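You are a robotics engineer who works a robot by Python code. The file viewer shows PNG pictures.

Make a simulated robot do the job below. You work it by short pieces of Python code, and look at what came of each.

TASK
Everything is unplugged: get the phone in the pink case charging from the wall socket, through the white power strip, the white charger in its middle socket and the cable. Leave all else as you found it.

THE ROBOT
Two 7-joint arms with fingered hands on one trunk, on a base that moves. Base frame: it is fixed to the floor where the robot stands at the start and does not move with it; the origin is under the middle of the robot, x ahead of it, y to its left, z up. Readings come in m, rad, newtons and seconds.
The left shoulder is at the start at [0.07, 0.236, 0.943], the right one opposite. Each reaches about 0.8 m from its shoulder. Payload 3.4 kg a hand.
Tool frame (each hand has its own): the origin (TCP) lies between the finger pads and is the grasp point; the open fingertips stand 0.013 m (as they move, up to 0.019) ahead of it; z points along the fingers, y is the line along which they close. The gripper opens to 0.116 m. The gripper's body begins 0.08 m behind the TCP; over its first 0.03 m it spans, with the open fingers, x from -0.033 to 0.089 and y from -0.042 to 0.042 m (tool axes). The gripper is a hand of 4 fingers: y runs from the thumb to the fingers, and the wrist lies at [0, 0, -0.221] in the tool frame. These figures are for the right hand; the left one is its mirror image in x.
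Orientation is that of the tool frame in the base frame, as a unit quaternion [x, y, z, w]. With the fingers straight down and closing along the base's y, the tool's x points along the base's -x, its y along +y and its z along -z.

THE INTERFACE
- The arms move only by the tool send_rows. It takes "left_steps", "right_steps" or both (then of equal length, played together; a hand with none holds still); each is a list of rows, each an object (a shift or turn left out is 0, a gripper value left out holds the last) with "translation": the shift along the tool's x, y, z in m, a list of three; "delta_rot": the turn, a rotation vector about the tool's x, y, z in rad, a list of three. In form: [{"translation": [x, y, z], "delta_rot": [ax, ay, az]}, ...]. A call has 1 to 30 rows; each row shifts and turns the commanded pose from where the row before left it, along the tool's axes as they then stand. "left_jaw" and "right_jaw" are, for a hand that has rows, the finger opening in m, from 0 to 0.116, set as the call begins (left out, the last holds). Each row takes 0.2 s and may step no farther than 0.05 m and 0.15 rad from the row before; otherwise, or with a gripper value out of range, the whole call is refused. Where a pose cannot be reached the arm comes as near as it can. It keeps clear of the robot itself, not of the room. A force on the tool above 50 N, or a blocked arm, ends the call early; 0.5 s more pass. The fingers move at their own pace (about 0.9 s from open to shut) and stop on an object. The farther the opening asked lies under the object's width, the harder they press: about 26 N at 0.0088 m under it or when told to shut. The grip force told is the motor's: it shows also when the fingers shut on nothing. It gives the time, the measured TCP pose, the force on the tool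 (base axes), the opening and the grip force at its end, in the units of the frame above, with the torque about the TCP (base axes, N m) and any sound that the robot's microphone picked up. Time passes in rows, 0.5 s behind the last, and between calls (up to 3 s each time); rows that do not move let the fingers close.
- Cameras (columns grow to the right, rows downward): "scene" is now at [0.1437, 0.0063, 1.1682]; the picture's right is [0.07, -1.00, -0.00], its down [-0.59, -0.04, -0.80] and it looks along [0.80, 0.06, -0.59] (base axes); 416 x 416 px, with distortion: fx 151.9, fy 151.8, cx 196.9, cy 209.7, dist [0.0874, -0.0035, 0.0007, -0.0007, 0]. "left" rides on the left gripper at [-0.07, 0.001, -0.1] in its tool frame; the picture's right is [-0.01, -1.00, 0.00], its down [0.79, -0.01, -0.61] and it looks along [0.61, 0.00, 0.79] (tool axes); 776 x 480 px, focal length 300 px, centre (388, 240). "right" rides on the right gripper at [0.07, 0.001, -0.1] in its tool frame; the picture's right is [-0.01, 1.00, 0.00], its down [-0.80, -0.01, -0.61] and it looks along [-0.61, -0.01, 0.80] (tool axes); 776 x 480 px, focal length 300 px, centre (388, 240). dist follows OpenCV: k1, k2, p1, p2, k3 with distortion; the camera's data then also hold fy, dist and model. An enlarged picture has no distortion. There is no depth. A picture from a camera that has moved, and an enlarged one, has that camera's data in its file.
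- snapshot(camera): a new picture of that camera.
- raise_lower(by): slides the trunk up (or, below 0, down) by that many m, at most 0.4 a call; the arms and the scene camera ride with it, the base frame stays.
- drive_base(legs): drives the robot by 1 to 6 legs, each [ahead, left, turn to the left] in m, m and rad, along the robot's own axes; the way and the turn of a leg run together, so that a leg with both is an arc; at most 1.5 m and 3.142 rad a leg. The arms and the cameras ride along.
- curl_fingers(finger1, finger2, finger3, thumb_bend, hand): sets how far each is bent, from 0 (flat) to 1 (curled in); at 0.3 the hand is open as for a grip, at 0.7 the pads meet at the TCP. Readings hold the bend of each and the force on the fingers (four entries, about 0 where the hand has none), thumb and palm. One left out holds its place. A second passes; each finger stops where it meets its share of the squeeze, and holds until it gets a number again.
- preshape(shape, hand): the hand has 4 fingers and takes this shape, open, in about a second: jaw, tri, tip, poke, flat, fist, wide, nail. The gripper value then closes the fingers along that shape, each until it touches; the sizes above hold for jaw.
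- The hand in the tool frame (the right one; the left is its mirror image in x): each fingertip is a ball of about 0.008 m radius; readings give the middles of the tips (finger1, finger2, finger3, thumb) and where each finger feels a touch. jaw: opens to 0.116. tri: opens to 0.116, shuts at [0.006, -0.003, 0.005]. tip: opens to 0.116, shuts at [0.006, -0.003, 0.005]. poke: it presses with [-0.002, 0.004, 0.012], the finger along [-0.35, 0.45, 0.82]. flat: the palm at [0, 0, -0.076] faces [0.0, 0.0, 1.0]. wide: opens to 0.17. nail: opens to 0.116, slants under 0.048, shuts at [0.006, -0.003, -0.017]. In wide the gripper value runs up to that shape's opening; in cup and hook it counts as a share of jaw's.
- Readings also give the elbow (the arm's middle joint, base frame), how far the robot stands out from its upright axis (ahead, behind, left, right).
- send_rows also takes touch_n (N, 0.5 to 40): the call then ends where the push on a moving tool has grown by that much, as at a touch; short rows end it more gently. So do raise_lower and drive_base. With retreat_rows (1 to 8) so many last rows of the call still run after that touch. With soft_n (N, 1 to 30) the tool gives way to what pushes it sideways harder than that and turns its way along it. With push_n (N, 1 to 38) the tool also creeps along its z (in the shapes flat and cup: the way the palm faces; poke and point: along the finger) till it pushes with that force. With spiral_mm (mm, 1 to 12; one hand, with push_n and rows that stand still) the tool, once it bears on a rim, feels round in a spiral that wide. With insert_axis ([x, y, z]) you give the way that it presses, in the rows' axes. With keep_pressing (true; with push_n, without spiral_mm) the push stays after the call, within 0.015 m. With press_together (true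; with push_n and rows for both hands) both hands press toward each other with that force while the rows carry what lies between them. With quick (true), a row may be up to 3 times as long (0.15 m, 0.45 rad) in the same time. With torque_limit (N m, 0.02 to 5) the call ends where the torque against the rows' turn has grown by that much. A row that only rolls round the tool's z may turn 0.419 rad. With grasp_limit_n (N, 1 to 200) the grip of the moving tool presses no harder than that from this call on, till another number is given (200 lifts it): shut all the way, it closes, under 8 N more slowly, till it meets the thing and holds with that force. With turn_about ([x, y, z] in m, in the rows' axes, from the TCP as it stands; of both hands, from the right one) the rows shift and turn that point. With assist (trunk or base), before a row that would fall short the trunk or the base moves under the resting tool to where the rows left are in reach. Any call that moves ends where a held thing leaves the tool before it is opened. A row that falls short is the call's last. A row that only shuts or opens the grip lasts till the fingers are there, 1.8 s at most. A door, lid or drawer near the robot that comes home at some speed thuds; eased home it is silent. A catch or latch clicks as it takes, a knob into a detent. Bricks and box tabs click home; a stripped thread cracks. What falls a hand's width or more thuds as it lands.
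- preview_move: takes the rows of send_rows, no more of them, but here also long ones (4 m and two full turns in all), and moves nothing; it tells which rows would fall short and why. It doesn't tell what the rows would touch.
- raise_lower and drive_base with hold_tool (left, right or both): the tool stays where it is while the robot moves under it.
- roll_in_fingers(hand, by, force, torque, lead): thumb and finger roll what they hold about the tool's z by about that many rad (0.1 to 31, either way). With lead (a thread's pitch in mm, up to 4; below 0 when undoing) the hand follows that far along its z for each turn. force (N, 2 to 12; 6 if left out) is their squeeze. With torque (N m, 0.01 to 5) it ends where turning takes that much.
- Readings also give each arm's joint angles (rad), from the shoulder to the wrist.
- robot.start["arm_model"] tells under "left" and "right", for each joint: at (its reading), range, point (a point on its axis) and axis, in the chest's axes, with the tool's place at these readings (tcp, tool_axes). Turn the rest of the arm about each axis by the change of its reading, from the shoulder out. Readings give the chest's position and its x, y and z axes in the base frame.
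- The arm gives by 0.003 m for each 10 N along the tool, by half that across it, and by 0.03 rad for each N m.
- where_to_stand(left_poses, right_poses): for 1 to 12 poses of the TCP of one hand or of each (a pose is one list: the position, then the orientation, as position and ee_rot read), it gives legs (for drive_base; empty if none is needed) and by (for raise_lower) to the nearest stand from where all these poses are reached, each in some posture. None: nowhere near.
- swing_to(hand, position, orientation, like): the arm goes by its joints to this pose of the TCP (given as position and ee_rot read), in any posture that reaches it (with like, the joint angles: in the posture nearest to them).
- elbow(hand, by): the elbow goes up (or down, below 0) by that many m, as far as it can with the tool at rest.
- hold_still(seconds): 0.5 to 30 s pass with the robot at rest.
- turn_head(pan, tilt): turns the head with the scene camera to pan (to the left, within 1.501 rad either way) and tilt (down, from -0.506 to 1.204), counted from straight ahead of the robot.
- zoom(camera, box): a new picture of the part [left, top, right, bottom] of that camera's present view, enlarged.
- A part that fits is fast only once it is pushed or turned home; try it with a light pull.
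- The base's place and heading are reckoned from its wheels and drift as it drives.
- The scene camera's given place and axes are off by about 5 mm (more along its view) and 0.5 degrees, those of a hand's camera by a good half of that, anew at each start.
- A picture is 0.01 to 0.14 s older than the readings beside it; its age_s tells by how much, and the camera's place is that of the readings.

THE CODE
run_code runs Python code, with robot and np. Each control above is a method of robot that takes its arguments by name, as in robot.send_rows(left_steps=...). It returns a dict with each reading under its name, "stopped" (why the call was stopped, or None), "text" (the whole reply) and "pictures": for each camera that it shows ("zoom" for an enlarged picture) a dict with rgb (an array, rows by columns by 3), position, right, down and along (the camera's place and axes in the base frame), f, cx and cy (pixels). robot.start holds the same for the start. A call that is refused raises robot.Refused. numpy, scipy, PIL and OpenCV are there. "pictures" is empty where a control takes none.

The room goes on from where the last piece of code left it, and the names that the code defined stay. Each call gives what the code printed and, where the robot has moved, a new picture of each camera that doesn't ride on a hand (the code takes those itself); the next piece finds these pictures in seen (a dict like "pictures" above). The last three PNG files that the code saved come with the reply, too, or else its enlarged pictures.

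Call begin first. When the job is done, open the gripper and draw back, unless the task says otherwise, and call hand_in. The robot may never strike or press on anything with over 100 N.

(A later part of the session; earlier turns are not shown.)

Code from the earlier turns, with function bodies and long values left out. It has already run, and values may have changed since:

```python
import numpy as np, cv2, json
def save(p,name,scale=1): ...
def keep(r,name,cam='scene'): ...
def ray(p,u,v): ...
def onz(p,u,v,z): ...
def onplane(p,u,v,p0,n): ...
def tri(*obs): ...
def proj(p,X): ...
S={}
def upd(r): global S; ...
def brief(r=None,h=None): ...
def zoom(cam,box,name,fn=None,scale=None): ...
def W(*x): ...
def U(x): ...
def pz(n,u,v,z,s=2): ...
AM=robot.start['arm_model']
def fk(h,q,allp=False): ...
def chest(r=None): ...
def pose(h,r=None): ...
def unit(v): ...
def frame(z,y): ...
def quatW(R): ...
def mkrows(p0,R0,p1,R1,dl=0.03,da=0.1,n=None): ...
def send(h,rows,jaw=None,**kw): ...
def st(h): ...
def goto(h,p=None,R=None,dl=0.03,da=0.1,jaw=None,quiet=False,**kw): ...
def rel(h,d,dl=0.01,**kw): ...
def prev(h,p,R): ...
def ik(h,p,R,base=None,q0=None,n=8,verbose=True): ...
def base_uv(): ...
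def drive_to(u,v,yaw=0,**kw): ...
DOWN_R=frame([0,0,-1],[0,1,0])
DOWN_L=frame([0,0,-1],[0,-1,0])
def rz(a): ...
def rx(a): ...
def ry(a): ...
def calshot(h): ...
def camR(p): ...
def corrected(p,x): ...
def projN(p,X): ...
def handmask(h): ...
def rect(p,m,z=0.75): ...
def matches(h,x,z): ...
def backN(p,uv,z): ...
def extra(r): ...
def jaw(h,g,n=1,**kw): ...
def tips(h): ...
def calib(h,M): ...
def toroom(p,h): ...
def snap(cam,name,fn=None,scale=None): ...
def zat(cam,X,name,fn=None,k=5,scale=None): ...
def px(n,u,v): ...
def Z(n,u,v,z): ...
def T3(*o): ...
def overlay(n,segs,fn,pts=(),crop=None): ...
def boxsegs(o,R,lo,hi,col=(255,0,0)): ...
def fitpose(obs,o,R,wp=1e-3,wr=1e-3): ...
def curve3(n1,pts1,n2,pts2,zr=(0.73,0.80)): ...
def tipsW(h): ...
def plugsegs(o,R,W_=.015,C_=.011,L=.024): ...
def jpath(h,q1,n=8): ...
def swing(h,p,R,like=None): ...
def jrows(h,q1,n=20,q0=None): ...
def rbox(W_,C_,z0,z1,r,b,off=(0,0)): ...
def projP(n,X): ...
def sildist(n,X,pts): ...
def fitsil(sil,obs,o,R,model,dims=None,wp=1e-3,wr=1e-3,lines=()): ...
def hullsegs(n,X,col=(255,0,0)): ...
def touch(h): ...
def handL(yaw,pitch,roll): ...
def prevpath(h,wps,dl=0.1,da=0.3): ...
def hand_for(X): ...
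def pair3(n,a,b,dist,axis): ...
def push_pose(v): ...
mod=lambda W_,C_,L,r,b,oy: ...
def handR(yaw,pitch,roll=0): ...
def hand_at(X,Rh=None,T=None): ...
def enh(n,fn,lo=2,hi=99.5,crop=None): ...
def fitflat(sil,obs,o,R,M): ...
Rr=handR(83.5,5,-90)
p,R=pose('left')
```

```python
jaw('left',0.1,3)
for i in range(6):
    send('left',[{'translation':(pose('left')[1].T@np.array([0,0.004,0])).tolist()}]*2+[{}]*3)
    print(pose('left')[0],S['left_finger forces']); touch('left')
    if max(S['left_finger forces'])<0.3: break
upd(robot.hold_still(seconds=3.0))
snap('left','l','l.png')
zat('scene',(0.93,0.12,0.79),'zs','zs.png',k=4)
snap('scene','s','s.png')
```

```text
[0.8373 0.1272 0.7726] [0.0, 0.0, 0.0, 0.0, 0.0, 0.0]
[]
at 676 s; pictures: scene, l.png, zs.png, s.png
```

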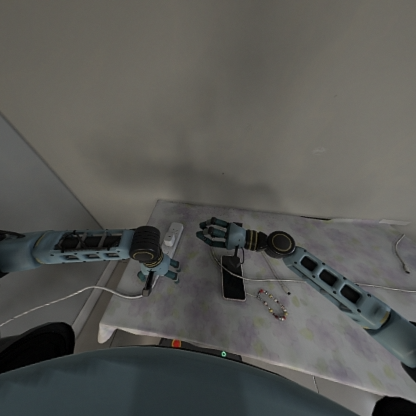

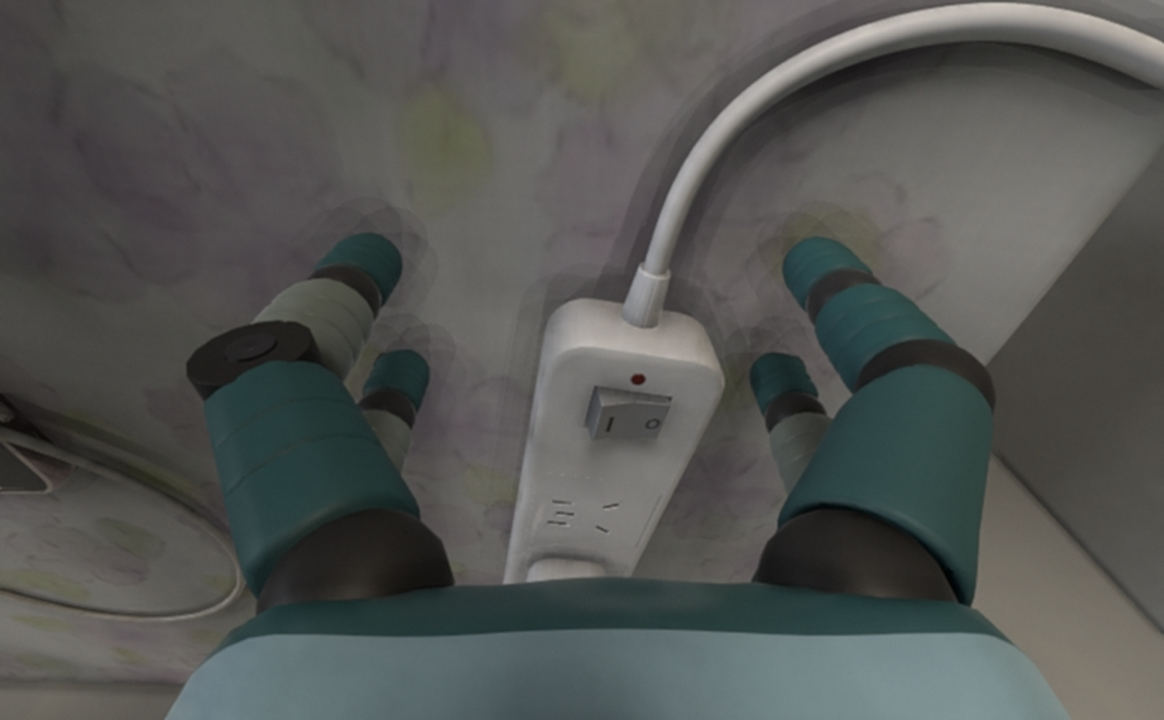

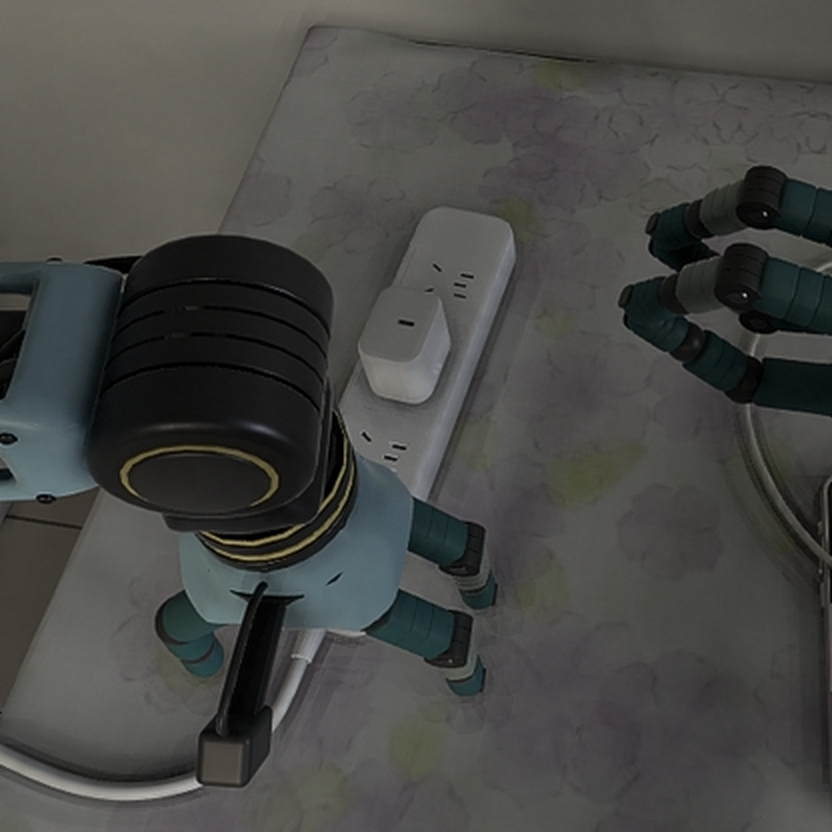

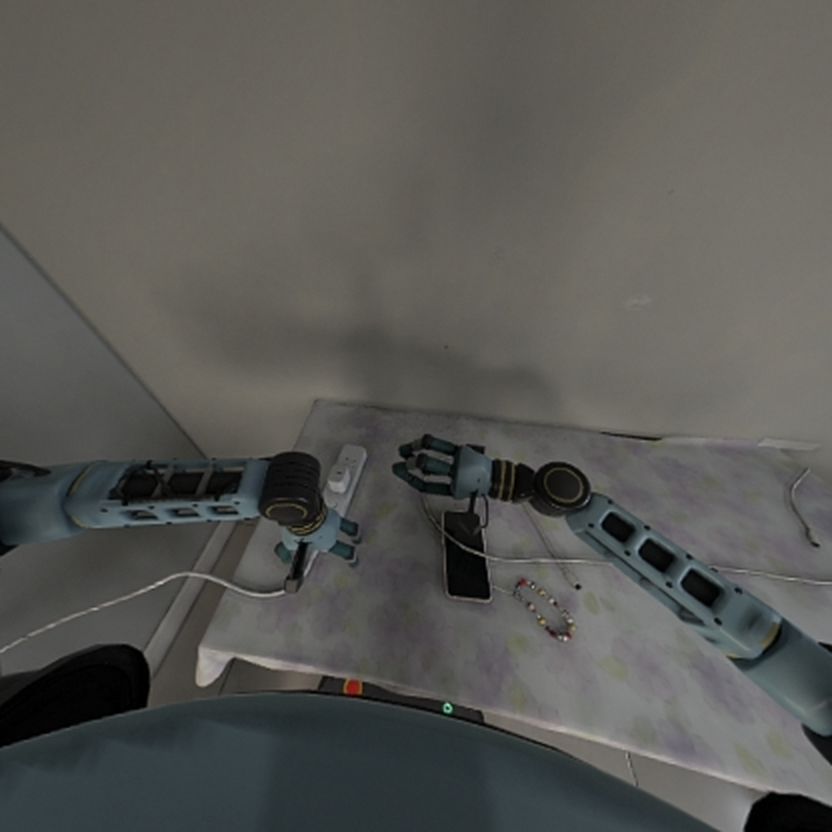

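```python
p,R=pose('left'); goto('left',p+[0,0,0.13],R,dl=0.02)
print(np.array(AM['right']['range']).round(2).tolist()); print(np.array(AM['left']['range']).round(2).tolist())
print(base_uv(), U(chest()[0]))
zat('scene',(1.03,-0.71,0.754),'ze2','ze2.png',k=6)
zat('scene',(0.90,-0.22,0.754),'ze1','ze1.png',k=3)
snap('left','l','l.png')
```

```text
left p [0.8373 0.127  0.9038] z [ 0.006  0.003 -1.   ] y [ 0.084 -0.996 -0.002] F [-0.5  0.4  0.4] T [0.01 0.02 0.  ] gap 0.0997 gf 0.0 ff [0.1, 0.0, 0.0, 0.0, 0.0, 0.0] j [1.225, 1.037, -1.234, 2.508, 1.491, -1.731, -0.059]
   err [-0.0001 -0.0003  0.0012] [ 0.    -0.002 -0.   ]
[[-1.15, 2.97], [-0.4, 2.57], [-2.57, 2.57], [0.03, 2.51], [-2.86, 2.86], [-2.01, 2.01], [-3.0, 3.0]]
[[-1.15, 2.97], [-0.4, 2.57], [-2.57, 2.57], [0.03, 2.51], [-2.86, 2.86], [-2.01, 2.01], [-3.0, 3.0]]
[ 0.5426 -0.0369  0.008   1.1258] [ 0.5432 -0.039   1.1258]
at 678 s; pictures: scene, ze2.png, ze1.png, l.png
```

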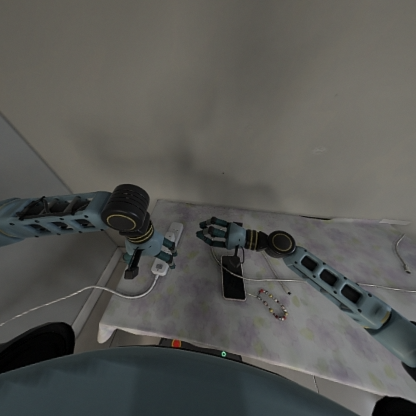

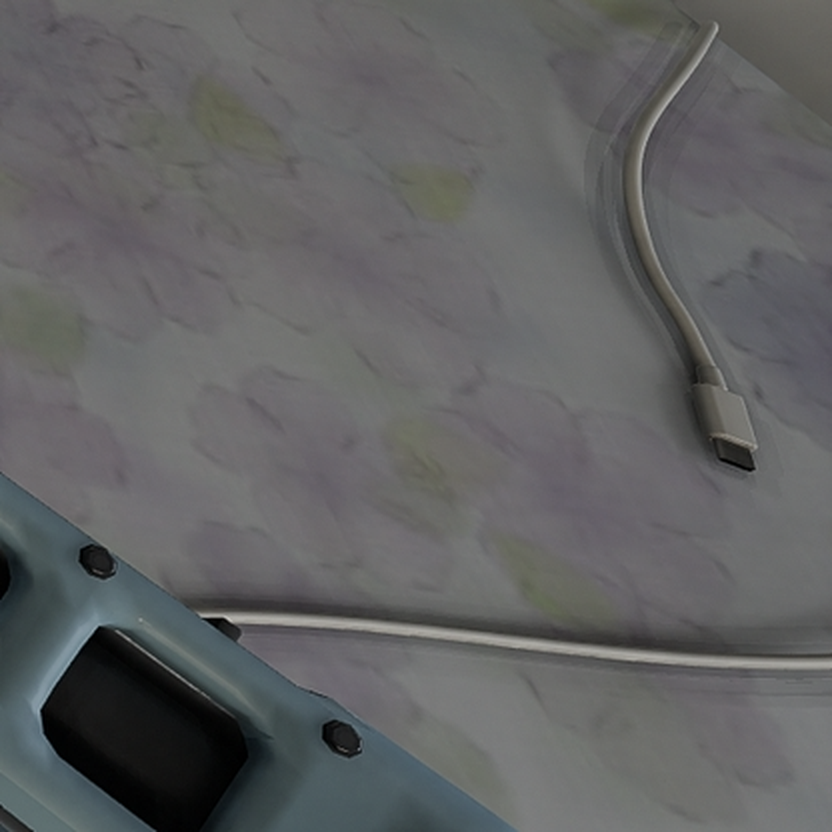

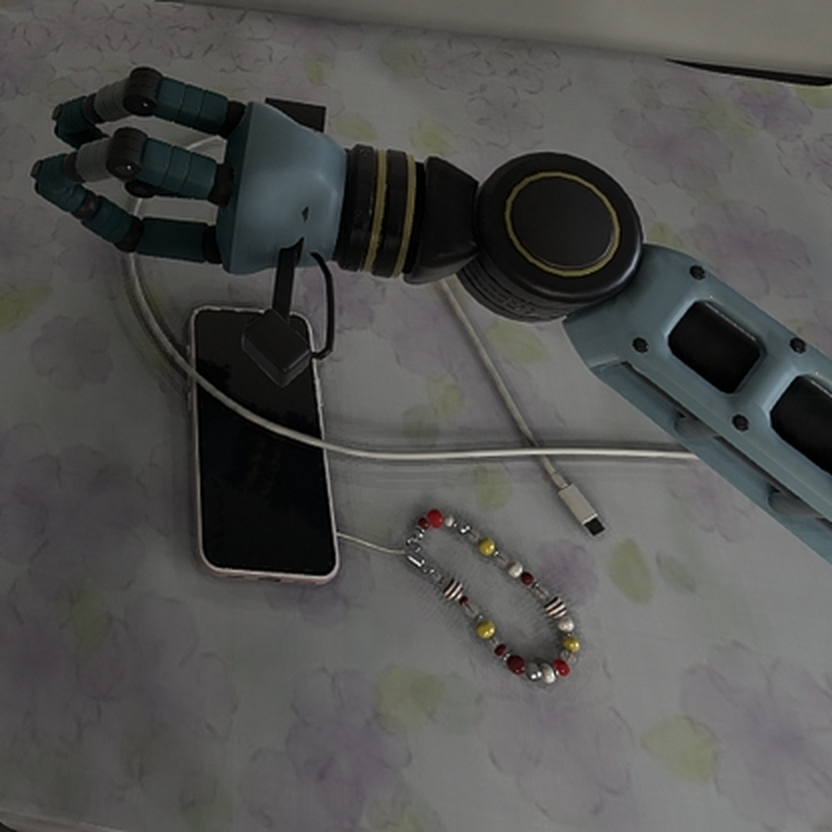

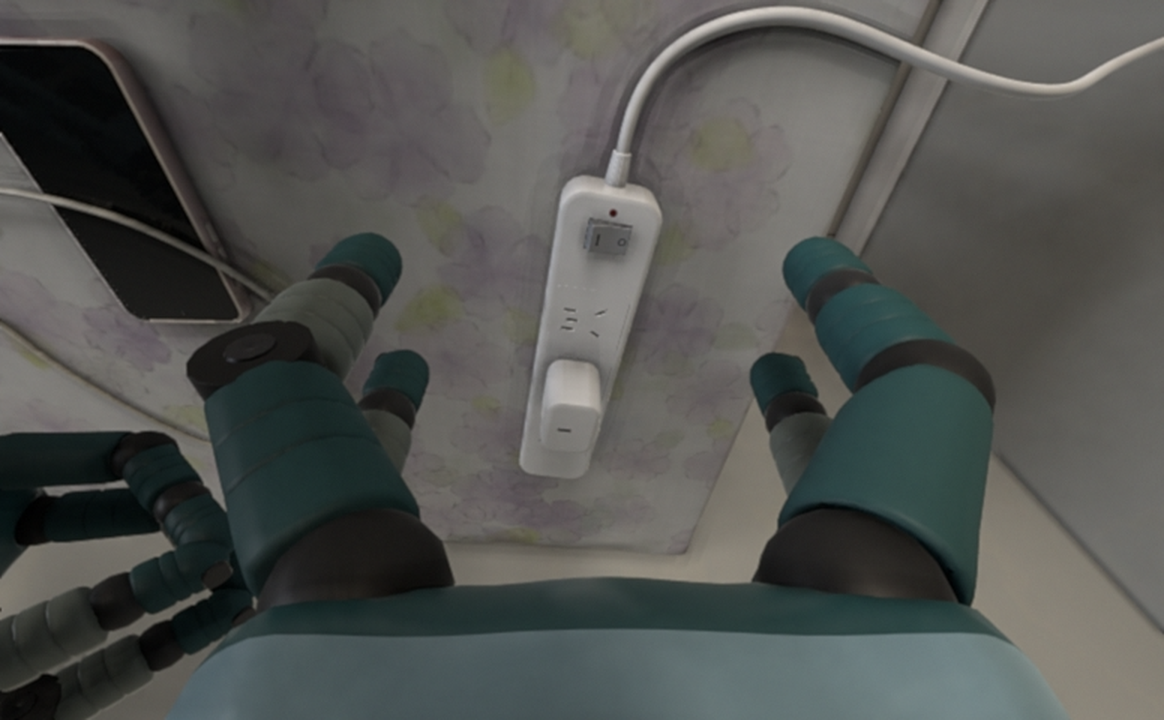

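```python
a=Z('ze2',737,464,0.754); b=Z('ze2',708,378,0.754); c=Z('ze2',660,285,0.753); print('end2',a,b,c,np.degrees(np.arctan2(*(b-a)[1::-1])))
a=Z('ze1',598,531,0.754); b=Z('ze1',565,487,0.754); c=Z('ze1',530,440,0.753); print('end1',a,b,c,np.degrees(np.arctan2(*(b-a)[1::-1])))
print('pick end2 right, camera far side')
for base in [(0.55,-0.45,0,1.13),(0.55,-0.35,0,1.13),(0.55,-0.40,-0.4,1.13)]:
    print(base); ik('right',np.array([1.04,-0.71,0.745]),handR(10,90),base=base,n=6)
print('insert right')
for base in [(0.5,-0.02,0,1.13),(0.35,0.0,0,1.13),(0.4,0.0,0.5,1.13),(0.4,0.0,0.8,1.1),(0.4,0.0,0.5,1.0)]:
    print(base); ik('right',np.array([0.97,0.135,0.86]),handR(-6,0),base=base,n=6)
print('insert left')
for base in [(0.5,-0.3,0,1.13),(0.4,-0.2,0,1.13),(0.35,-0.1,0,1.13),(0.45,-0.35,0.3,1.13)]:
    print(base); ik('left',np.array([0.97,0.135,0.86]),handL(-6,0,0),base=base,n=6)
```

```text
end2 [ 1.0079 -0.6978  0.754 ] [ 1.0362 -0.706   0.754 ] [ 1.0686 -0.7115  0.753 ] -16.319127335998502
end1 [ 0.8586 -0.3058  0.754 ] [ 0.8792 -0.2924  0.754 ] [ 0.903  -0.2779  0.753 ] 32.9779097254257
pick end2 right, camera far side
(0.55, -0.45, 0, 1.13)
  margin 0.65 [ 1.07  0.86 -1.4   1.54  1.26 -1.35  2.08] elbow [ 0.79 -0.88  1.04]
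(0.55, -0.35, 0, 1.13)
  margin 0.00 [-1.15  2.57  0.21  1.47  2.38 -0.63  1.6 ] elbow [ 0.84 -0.73  1.2 ]
  margin 0.69 [ 1.03  1.02 -1.33  1.45  1.32 -1.31  1.82] elbow [ 0.76 -0.81  1.05]
  margin 0.08 [ 1.7  -0.32  2.31  1.45 -1.83 -0.91  0.4 ] elbow [ 0.88 -0.52  1.15]
(0.55, -0.4, -0.4, 1.13)
  margin 0.59 [ 1.2   0.19 -1.46  0.85  1.27 -1.37  1.67] elbow [ 0.75 -0.76  1.04]
insert right
(0.5, -0.02, 0, 1.13)
  margin 0.03 [ 0.37 -0.37 -1.32  1.06  1.84  1.41  0.06] elbow [ 0.66 -0.13  0.91]
  margin 0.01 [ 0.62 -0.34 -1.6   1.06 -0.92 -1.6  -2.99] elbow [ 0.71 -0.14  0.93]
(0.35, 0.0, 0, 1.13)
  none
(0.4, 0.0, 0.5, 1.13)
  margin 0.44 [ 0.23  0.03 -0.73  1.48  1.77  1.33 -0.07] elbow [ 0.64 -0.13  0.87]
  margin 0.07 [ 1.54 -0.03 -2.5   1.48 -2.63  1.88  0.99] elbow [ 0.8  -0.02  1.1 ]
(0.4, 0.0, 0.8, 1.1)
  margin 0.52 [-0.06  0.12 -0.38  1.87  1.72  1.32 -0.21] elbow [ 0.64 -0.12  0.83]
  margin 0.07 [-0.07  0.11 -0.37  1.87 -1.44 -1.3   2.93] elbow [ 0.64 -0.12  0.83]
(0.4, 0.0, 0.5, 1.0)
  margin 0.41 [ 0.32  0.01 -0.69  1.81  1.9   1.39 -0.48] elbow [ 0.66 -0.11  0.75]
  margin 0.34 [ 0.3  -0.01 -0.67  1.81 -1.26 -1.38  2.66] elbow [ 0.65 -0.11  0.75]
  margin 0.10 [ 1.99  0.   -2.46  1.81 -2.4   1.84  0.95] elbow [ 0.79 -0.04  1.09]
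insert left
(0.5, -0.3, 0, 1.13)
  margin 0.67 [ 0.09  1.58 -1.08  1.85  1.63  0.97  1.32] elbow [0.58 0.21 1.11]
  margin 0.00 [-0.23 -0.02  0.76  1.85 -1.52  0.84 -3.  ] elbow [ 0.53 -0.05  0.86]
  margin 0.00 [ 1.53  0.12  2.5   1.85 -0.17 -2.01 -0.99] elbow [ 0.84 -0.01  1.1 ]
  margin 0.43 [-0.72  0.82  0.28  1.85  0.59  0.34  1.82] elbow [0.47 0.14 0.98]
(0.4, -0.2, 0, 1.13)
  margin 0.74 [-0.08  0.97 -0.42  1.77  1.7   0.42  0.76] elbow [0.48 0.26 0.96]
  margin 0.17 [-0.19  0.31  0.15  1.78 -1.54  0.19 -2.83] elbow [0.45 0.12 0.87]
  margin 0.04 [ 1.57 -0.27  2.52  1.77  0.13 -1.68 -0.93] elbow [ 0.74 -0.02  1.11]
  margin 0.74 [-0.21  0.57 -0.02  1.77  1.04  0.05  1.08] elbow [0.45 0.18 0.9 ]
(0.35, -0.1, 0, 1.13)
  margin 0.84 [ 0.21  0.7  -0.64  1.67  2.01  0.46  0.28] elbow [0.49 0.3  0.92]
  margin 0.50 [-0.01  0.09 -0.01  1.67 -2.34  0.13 -2.28] elbow [0.44 0.16 0.86]
  margin 0.57 [-0.    0.17 -0.07  1.68  0.37 -0.09  1.37] elbow [0.45 0.18 0.86]
(0.45, -0.35, 0.3, 1.13)
  margin 1.15 [ 0.64  1.02 -1.14  1.36  1.01  0.47  1.73] elbow [0.48 0.14 1.01]
  margin 0.12 [ 1.31 -0.28  2.13  1.36  0.13 -1.6  -0.65] elbow [ 0.71 -0.08  1.05]
at 678 s; pictures: none, as the robot has not moved
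```

```python
upd(robot.turn_head(pan=-1.0,tilt=0.7))
snap('scene','s','s.png')
print([k for k in S.keys()]); print(U(S['right_elbow']),U(S['left_elbow']))
```

```text
['stopped', 'text', 'time_s', 'left_position', 'left_ee_rot', 'left_force', 'left_torque', 'left_finger_gap', 'left_finger_force', 'left_shape', 'left_bend', 'left_finger forces', 'left_fingertips', 'left_joint angles', 'left_elbow', 'right_position', 'right_ee_rot', 'right_force', 'right_torque', 'right_finger_gap', 'right_finger_force', 'right_shape', 'right_bend', 'right_finger forces', 'right_fingertips', 'right_joint angles', 'right_elbow', 'trunk travel left (down, up)', 'robot x, y, heading', 'stands out', 'chest position', 'chest axes', 'head pan, tilt', 'pictures']
[ 0.714  -0.4486  0.9341] [0.7619 0.4248 1.0791]
at 680 s; pictures: scene, s.png
```

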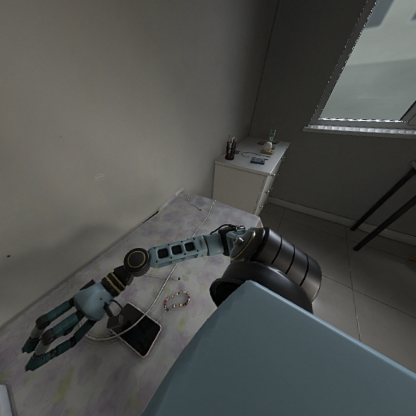

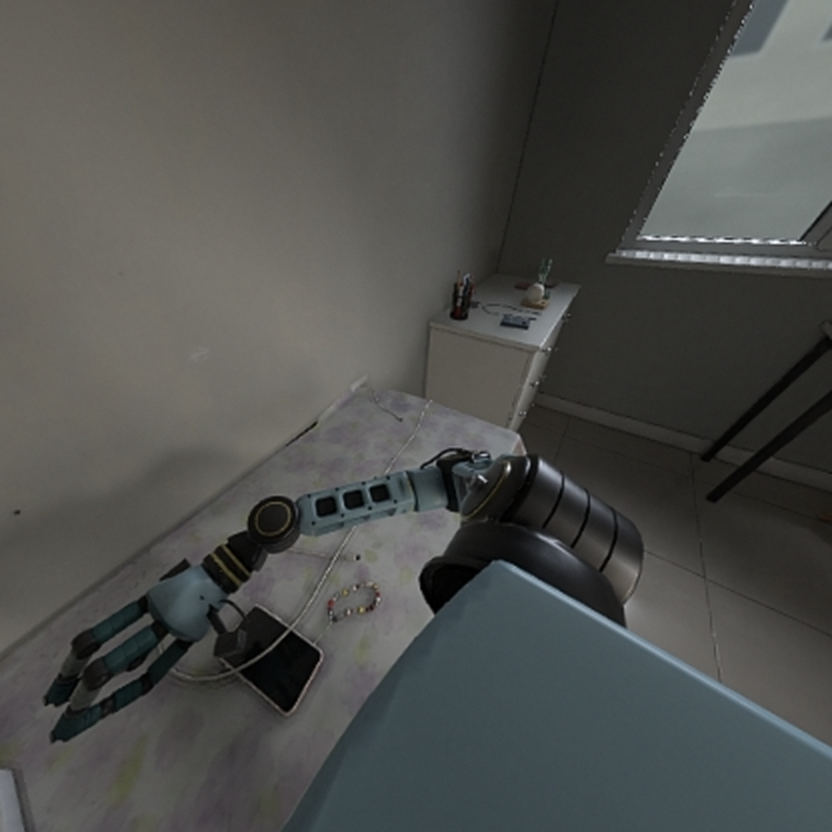

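```python
upd(robot.turn_head(pan=-0.5,tilt=0.8))
Rg=handR(-16,90)
sol=ik('right',np.array([1.02,-0.36,0.88]),Rg,q0=np.array([1.07,0.86,-1.4,1.54,1.26,-1.35,2.08]),n=1)
q1=sol[0][1]
jpath('right',q1)
rows=jrows('right',q1,28)
print(max(np.linalg.norm(r['delta_rot']) for r in rows),max(np.linalg.norm(r['translation']) for r in rows))
print(robot.preview_move(right_steps=rows)['text'])
```

```text
margin 0.48 [ 1.5   1.14 -1.56  1.74  1.53 -1.52  2.46] elbow [ 0.75 -0.51  1.12]
tcp [0.94 0.   0.92] cam [ 0.85 -0.09  0.93] wrist [ 0.91 -0.22  0.94] elbow [ 0.71 -0.45  0.94]
tcp [ 0.93 -0.01  0.9 ] cam [ 0.86 -0.1   0.95] wrist [ 0.93 -0.22  0.96] elbow [ 0.73 -0.46  0.96]
tcp [ 0.94 -0.03  0.88] cam [ 0.88 -0.1   0.97] wrist [ 0.95 -0.23  0.97] elbow [ 0.75 -0.46  0.98]
tcp [ 0.95 -0.07  0.86] cam [ 0.92 -0.11  0.97] wrist [ 0.96 -0.25  0.99] elbow [ 0.76 -0.47  1.  ]
tcp [ 0.96 -0.12  0.84] cam [ 0.97 -0.12  0.97] wrist [ 0.98 -0.26  1.01] elbow [ 0.77 -0.48  1.03]
tcp [ 0.98 -0.17  0.84] cam [ 1.02 -0.16  0.96] wrist [ 0.99 -0.28  1.03] elbow [ 0.77 -0.49  1.05]
tcp [ 1.   -0.23  0.84] cam [ 1.06 -0.21  0.95] wrist [ 1.01 -0.31  1.05] elbow [ 0.77 -0.5   1.08]
tcp [ 1.01 -0.29  0.86] cam [ 1.09 -0.29  0.96] wrist [ 1.01 -0.33  1.07] elbow [ 0.76 -0.5   1.1 ]
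tcp [ 1.02 -0.36  0.88] cam [ 1.1  -0.38  0.98] wrist [ 1.02 -0.36  1.1 ] elbow [ 0.75 -0.51  1.12]
0.16055773592519731 0.01995118026612009
every row is in reach
right fingertips at the last pose, as now bent (base frame): [[0.95, -0.566, 0.873], [0.917, -0.547, 0.874], [0.921, -0.539, 0.874], [0.953, -0.557, 0.874]]
at 681 s; pictures: scene
```

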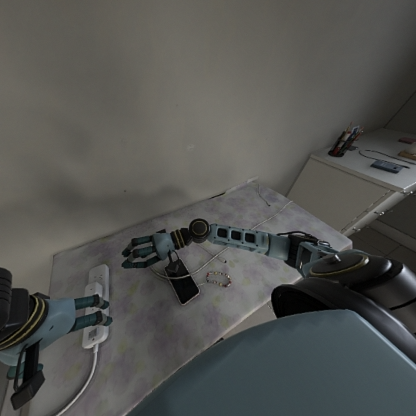

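```python
def gojoint(h,q1,n=None,**kw):
    n=n or 20
    while True:
        rows=jrows(h,np.array(q1),n)
        if max(np.linalg.norm(r['delta_rot']) for r in rows)<0.14 and max(np.linalg.norm(r['translation']) for r in rows)<0.03: break
        n+=4
    for i in range(0,len(rows),30):
        r=send(h,rows[i:i+30],**kw)
        if r['stopped']: break
    st(h); return r
gojoint('right',q1)
drive_to(0.543,-0.40,0.0)
upd(robot.preshape(shape='nail',hand='right'))
jaw('right',0.04,4)
st('right'); print(S['right_fingertips'],S['right_bend'])
snap('right','r','r.png')
```

```text
right p [ 1.025  -0.3601  0.8761] z [-0.004  0.002 -1.   ] y [-0.273 -0.962 -0.001] F [ 0.2 -0.2  1.5] T [ 0.01  0.   -0.01] gap 0.0 gf 25.2 ff [0.1, 0.0, 0.0, 0.0, 0.1, 0.1] j [1.332, 1.122, -1.36, 1.724, 1.471, -1.583, 2.45]
base [ 0.5386 -0.3979  0.013   1.1262]
right p [ 1.0262 -0.7191  0.8761] z [-0.004  0.004 -1.   ] y [-0.271 -0.963 -0.003] F [ 0.9  0.5 -0.1] T [ 0.02  0.01 -0.02] gap 0.0396 gf 0.0 ff [0.1, 0.1, 0.0, 0.0, 0.1, 0.1] j [1.333, 1.121, -1.36, 1.724, 1.47, -1.585, 2.449]
[[0.0191, 0.0259, -0.0162], [-0.019, 0.0252, -0.0158], [-0.0191, -0.027, -0.0149], [0.0189, -0.0259, -0.0171]] [0.6, 0.6, 0.6, 0.48]
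at 696 s; pictures: scene, r.png
```

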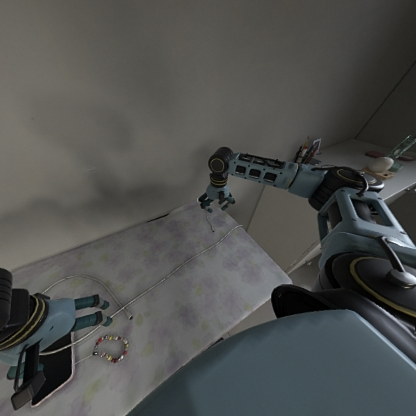

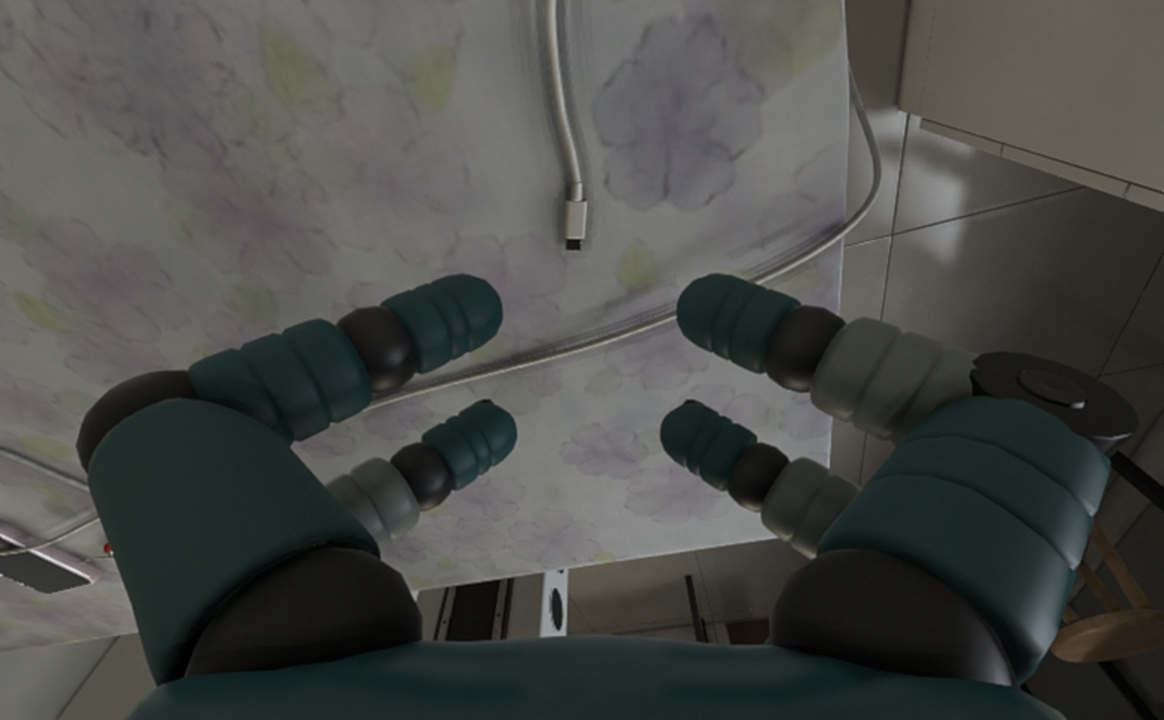

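```python
X=Z('r',575,220,0.754); print(X)
zat('right',X,'e2a','e2a.png',k=6)
jaw('right',0.02,4); print(S['right_fingertips'],S['right_bend'])
p,R=pose('right')
zat('scene',p+R@[0,0,-0.01],'zs','zs.png',k=12)
zat('right',p+R@[-0.019,0,-0.012],'zr','zr.png',k=4)
```

```text
[ 1.0139 -0.7111  0.754 ]
[[0.0188, 0.0178, -0.017], [-0.0188, 0.0175, -0.0177], [-0.0187, -0.0175, -0.0175], [0.019, -0.0178, -0.0163]] [0.68, 0.69, 0.69, 0.48]
at 697 s; pictures: scene, e2a.png, zs.png, zr.png
```

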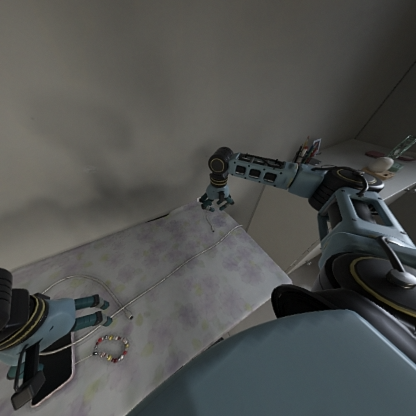

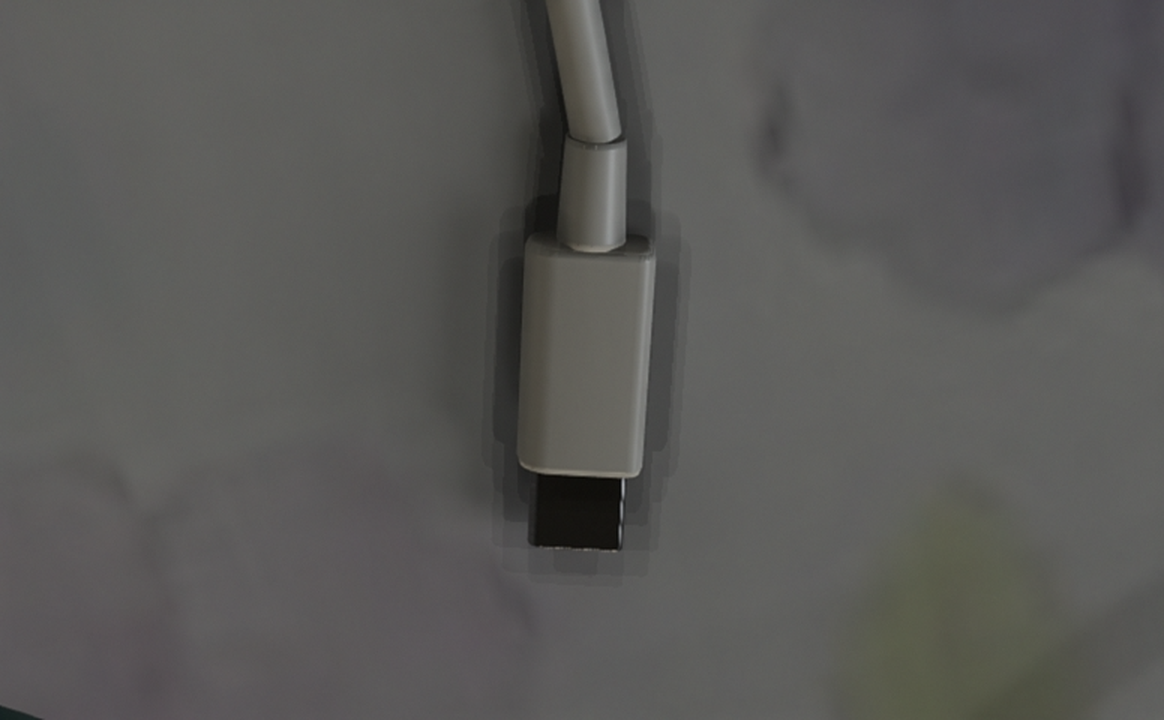

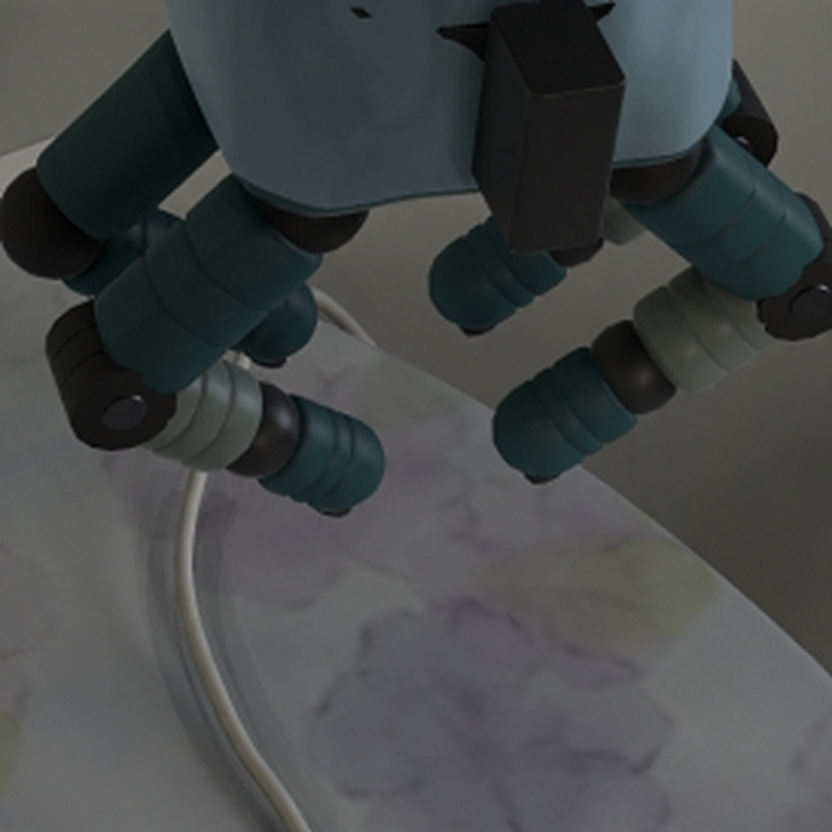

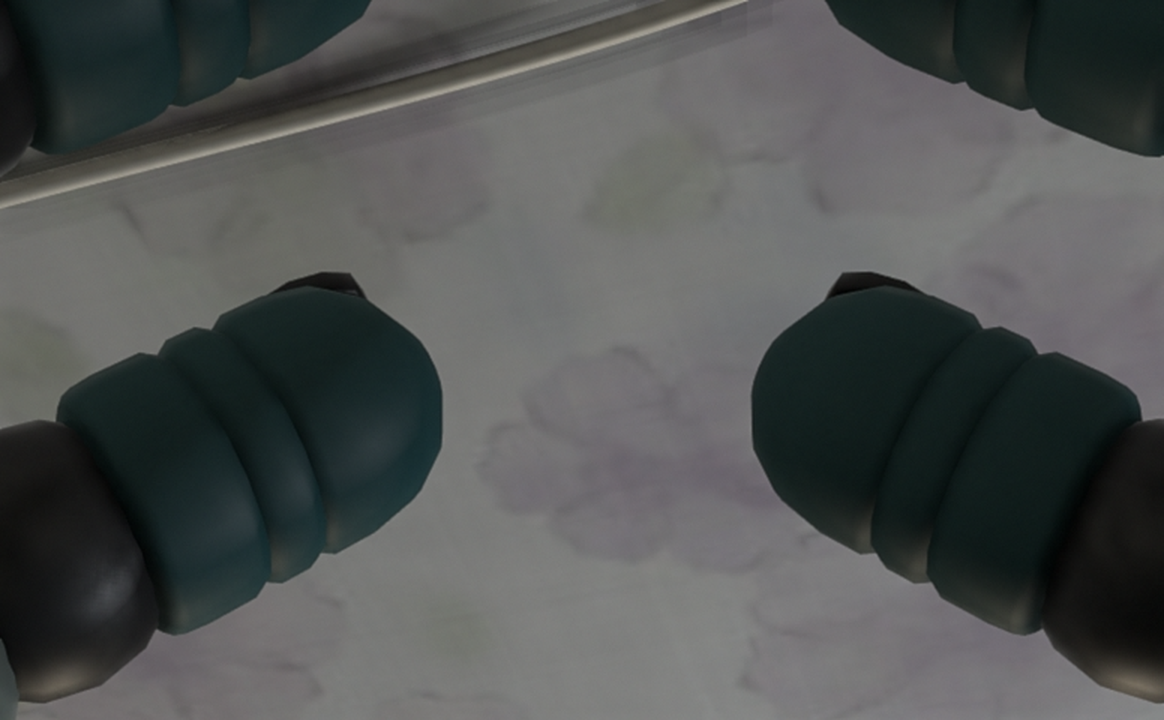

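```python
zc=0.7555
c=[Z('e2a',*uv,zc) for uv in [(526,250),(656,253),(518,465),(642,470)]]
print(np.round(c,4)); 
rear=(c[0]+c[1])/2; front=(c[2]+c[3])/2; tip=Z('e2a',576,548,0.755); boot=Z('e2a',596,143,0.755)
print('w',np.linalg.norm(c[0]-c[1]),np.linalg.norm(c[2]-c[3]),'L',np.linalg.norm(rear-front),np.linalg.norm(tip-front),np.linalg.norm(boot-rear),'shell w',np.linalg.norm(Z('e2a',529,540,.754)-Z('e2a',624,543,.754)))
hd=np.degrees(np.arctan2(*(boot-tip)[1::-1])); print(hd, np.degrees(np.arctan2(*(rear-front)[1::-1])))
G=front+unit(rear-front)*0.0115; print(G)
cab=Z('r',562,120,0.753); print('cable',cab, Z('r',570,150,0.753))
Rg=handR(hd,90)
Tn=np.array([-0.019,0,-0.017])
goto('right',hand_at([G[0],G[1],0.751+0.009+0.03],Rg,Tn),Rg,dl=0.02)
zat('right',G,'e2b','e2b.png',k=4)
snap('right','r','r.png')
```

```text
[[ 1.0246 -0.7095  0.7555]
 [ 1.0215 -0.7194  0.7555]
 [ 1.0078 -0.7036  0.7555]
 [ 1.0045 -0.7134  0.7555]]
w 0.010343133844202743 0.010376147040878345 L 0.01796381326549722 0.007415670287398109 0.008244561388705012 shell w 0.008146150545695568
-19.30711903093516 -19.386996226638725
[ 1.017  -0.7123  0.7555]
cable [ 1.0574 -0.7181  0.753 ] [ 1.0449 -0.718   0.753 ]
right p [ 1.0361 -0.7188  0.7731] z [-0.003 -0.008 -1.   ] y [-0.326 -0.945  0.008] F [-0.3  0.3  0.5] T [-0.02 -0.01  0.01] gap 0.0201 gf 0.1 ff [0.0, 0.0, 0.1, 0.0, 0.0, 0.0] j [1.154, 1.028, -1.421, 1.58, 1.344, -1.368, 2.477]
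   err [ 0.0012 -0.0002  0.0001] [-0.008  0.003  0.005]
at 699 s; pictures: scene, e2b.png, r.png
```

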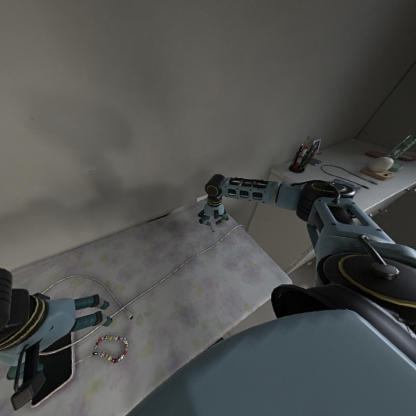

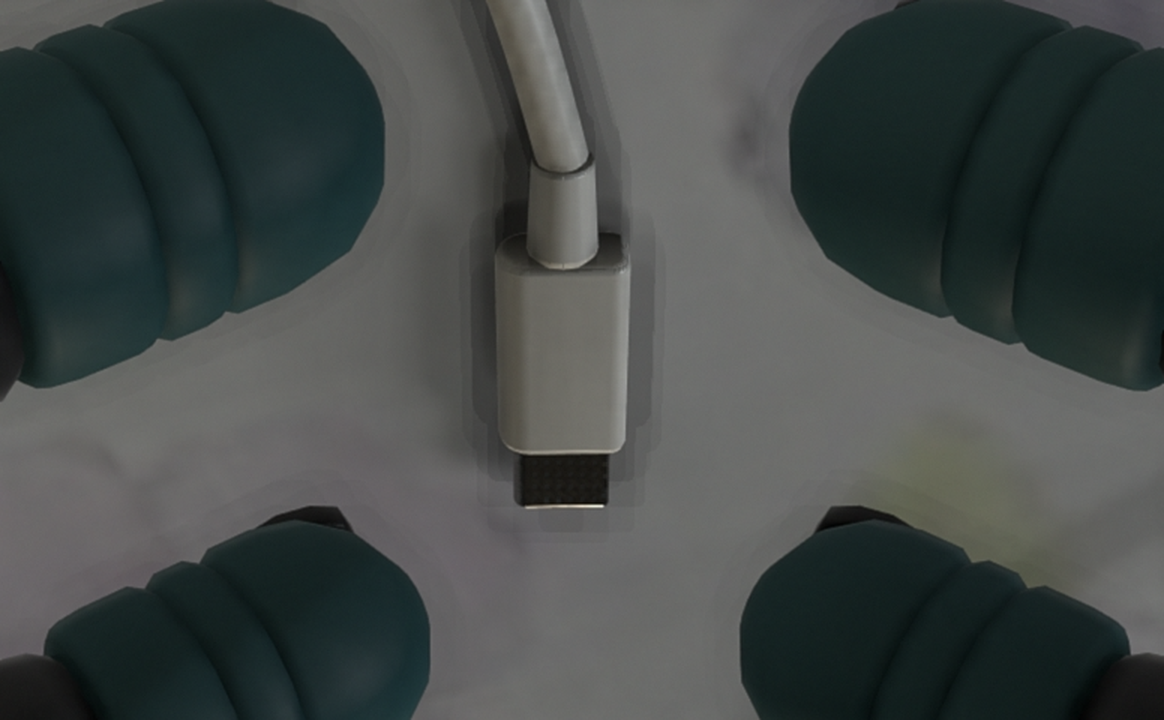

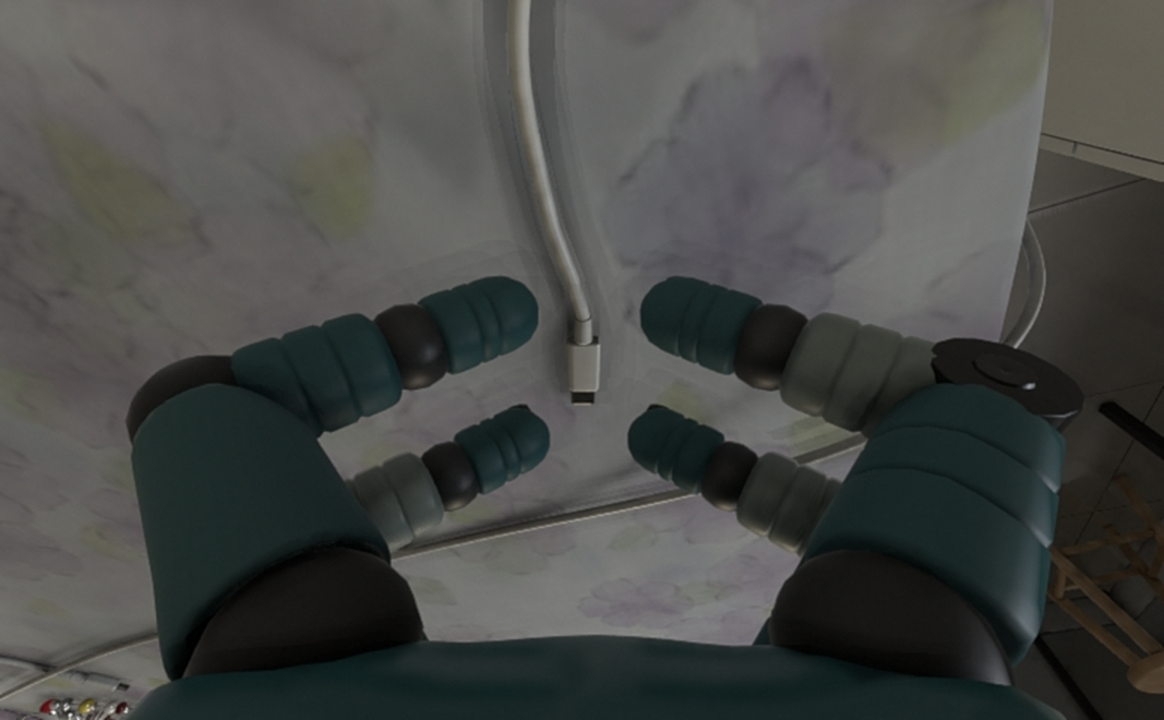

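```python
t=T3(('e2a',576,548),('e2b',562,507)); print('tip top',t)
t2=T3(('e2a',580,476),('e2b',563,455)); print('front top',t2)
t3=T3(('e2a',592,251),('e2b',563,268)); print('boot top at rear',t3)
p,R=pose('right')
fr=Z('e2b',563,453,0.7565); rr=Z('e2b',563,272,0.7565); print(fr,rr,R.T@(fr-p),R.T@(rr-p))
G=fr+unit(rr-fr)*0.0115
goto('right',hand_at([G[0],G[1],0.751+0.009+0.006],Rg,Tn),Rg,dl=0.01)
r=rel('right',(0,0,-0.01),dl=0.002,touch_n=3); touch('right')
print(np.round(tipsW('right'),4))
zat('right',G,'e2c','e2c.png',k=4)
zat('scene',G+[0,0,0.01],'zs','zs.png',k=12)
```

```text
tip top (array([ 0.997 , -0.7045,  0.7493]), [0.0008, 0.0008])
front top (array([ 1.0036, -0.7069,  0.7504]), [0.0008, 0.0008])
boot top at rear (array([ 1.0213, -0.7131,  0.749 ]), [0.0008, 0.0008])
[ 1.0092 -0.7079  0.7565] [ 1.0263 -0.7139  0.7565] [-0.0289 -0.0016  0.0166] [-0.0109 -0.0016  0.0166]
right p [ 1.0363 -0.7184  0.75  ] z [ 0.002 -0.    -1.   ] y [-0.334 -0.943 -0.001] F [ 0.8 -0.4 -0.1] T [ 0.01 -0.01  0.01] gap 0.0201 gf 0.0 ff [0.1, 0.1, 0.0, 0.1, 0.0, 0.0] j [1.112, 1.007, -1.428, 1.541, 1.328, -1.316, 2.473]
   err [-0.0017 -0.0004  0.001 ] [-0.    -0.002 -0.003]
STOPPED: stopped in row 5 (right hand): the force on the tool changed by as much as was asked; the commanded pose now lies on the row's line, as far along as the tool got
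  >> stopped in row 5 (right hand): the force on the tool changed by as much as was asked; the commanded pose now lies on the row's line, as far along as the tool got
right p [ 1.0363 -0.7171  0.7424] z [ 0.004 -0.    -1.   ] y [-0.332 -0.943 -0.001] F [-0.2 -0.2  0.1] T [ 0.01 -0.02  0.02] gap 0.0201 gf 0.0 ff [0.0, 0.1, 0.0, 0.0, 0.0, 0.1] j [1.098, 0.995, -1.429, 1.525, 1.319, -1.3, 2.471]
[]
[[ 1.048  -0.7402  0.7595]
 [ 1.0127 -0.7274  0.76  ]
 [ 1.0242 -0.6941  0.7603]
 [ 1.0601 -0.7066  0.7588]]
at 702 s; pictures: scene, e2c.png, zs.png
```

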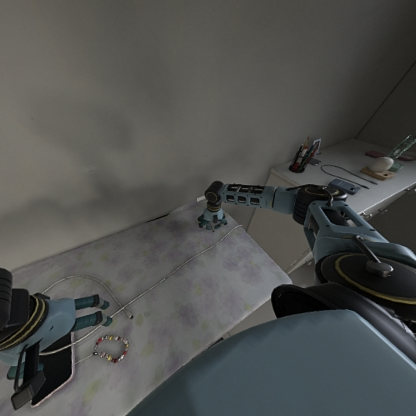

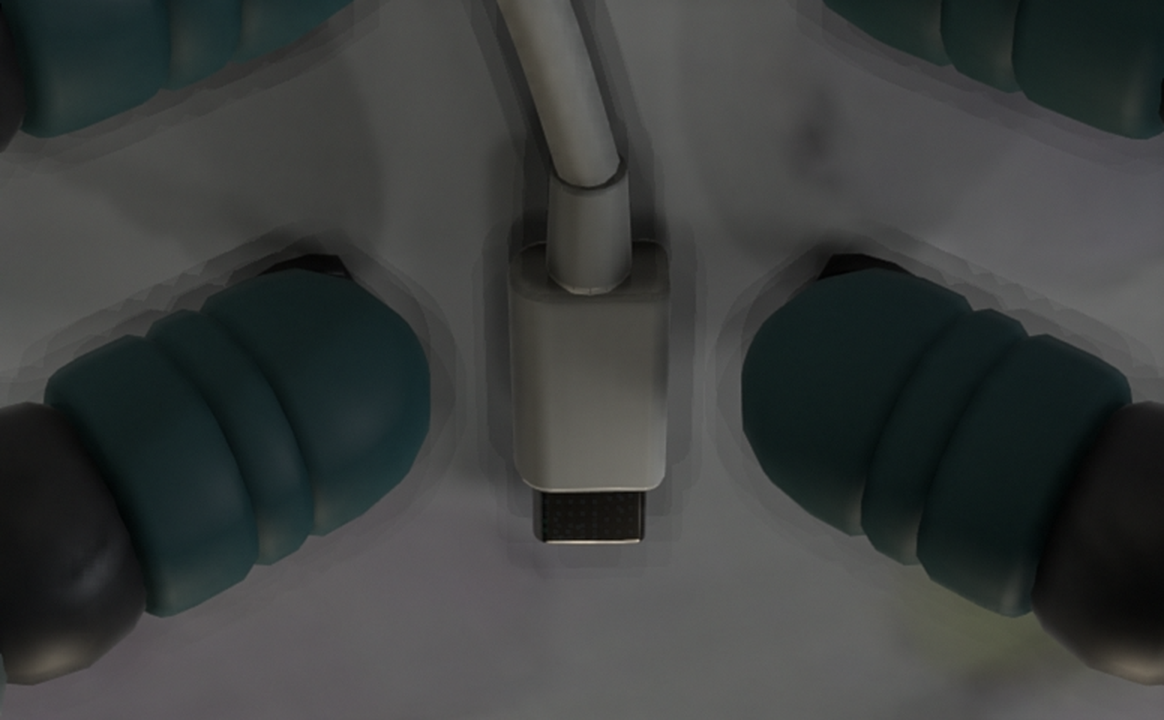

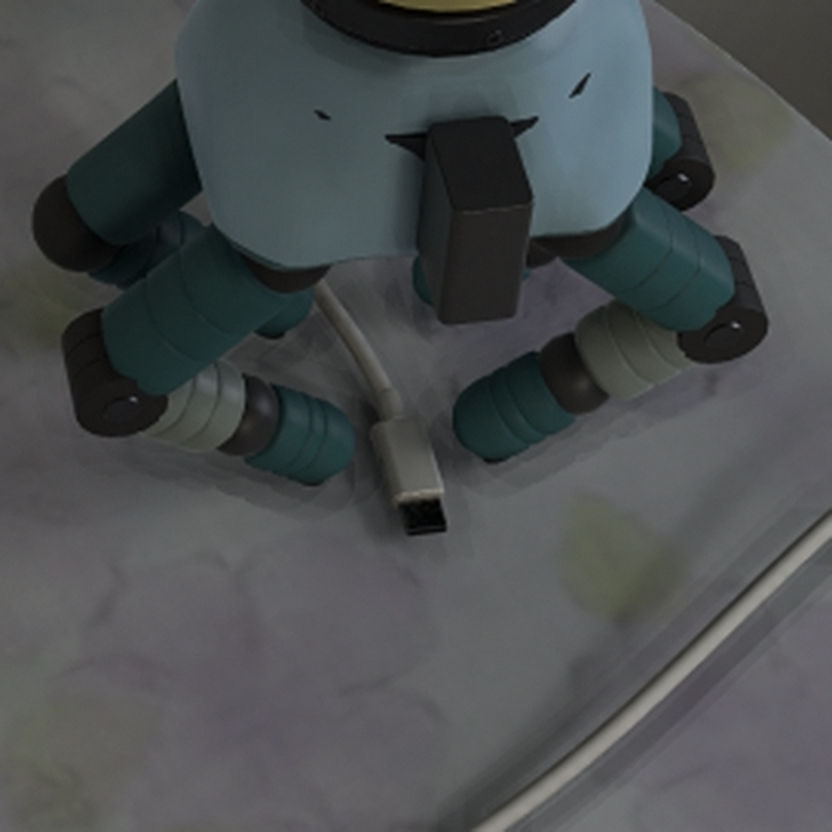

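```python
r=send('right',[{}]*3,push_n=3)
r=send('right',[{}]*10,0.0,grasp_limit_n=5,push_n=3)
st('right'); touch('right'); print(S['right_fingertips'])
zat('right',G,'e2d','e2d.png',k=4)
zat('scene',G+[0,0,0.01],'zs','zs.png',k=12)
```

```text
right p [ 1.0366 -0.7173  0.7422] z [ 0.004 -0.    -1.   ] y [-0.334 -0.943 -0.001] F [ 0.6 -0.1  3.6] T [0.03 0.01 0.02] gap 0.0 gf 4.7 ff [0.0, 4.3, 4.2, 0.0, 0.1, 0.0] j [1.096, 0.993, -1.428, 1.522, 1.319, -1.3, 2.47]
['right_touch: [-, [-0.0185, 0.0045, -0.0111], [-0.0178, -0.0053, -0.0115], -]']
[[0.0192, 0.0074, -0.0169], [-0.0188, 0.0094, -0.0179], [-0.0193, -0.0096, -0.0185], [0.019, -0.0061, -0.0172]]
at 705 s; pictures: scene, e2d.png, zs.png
```

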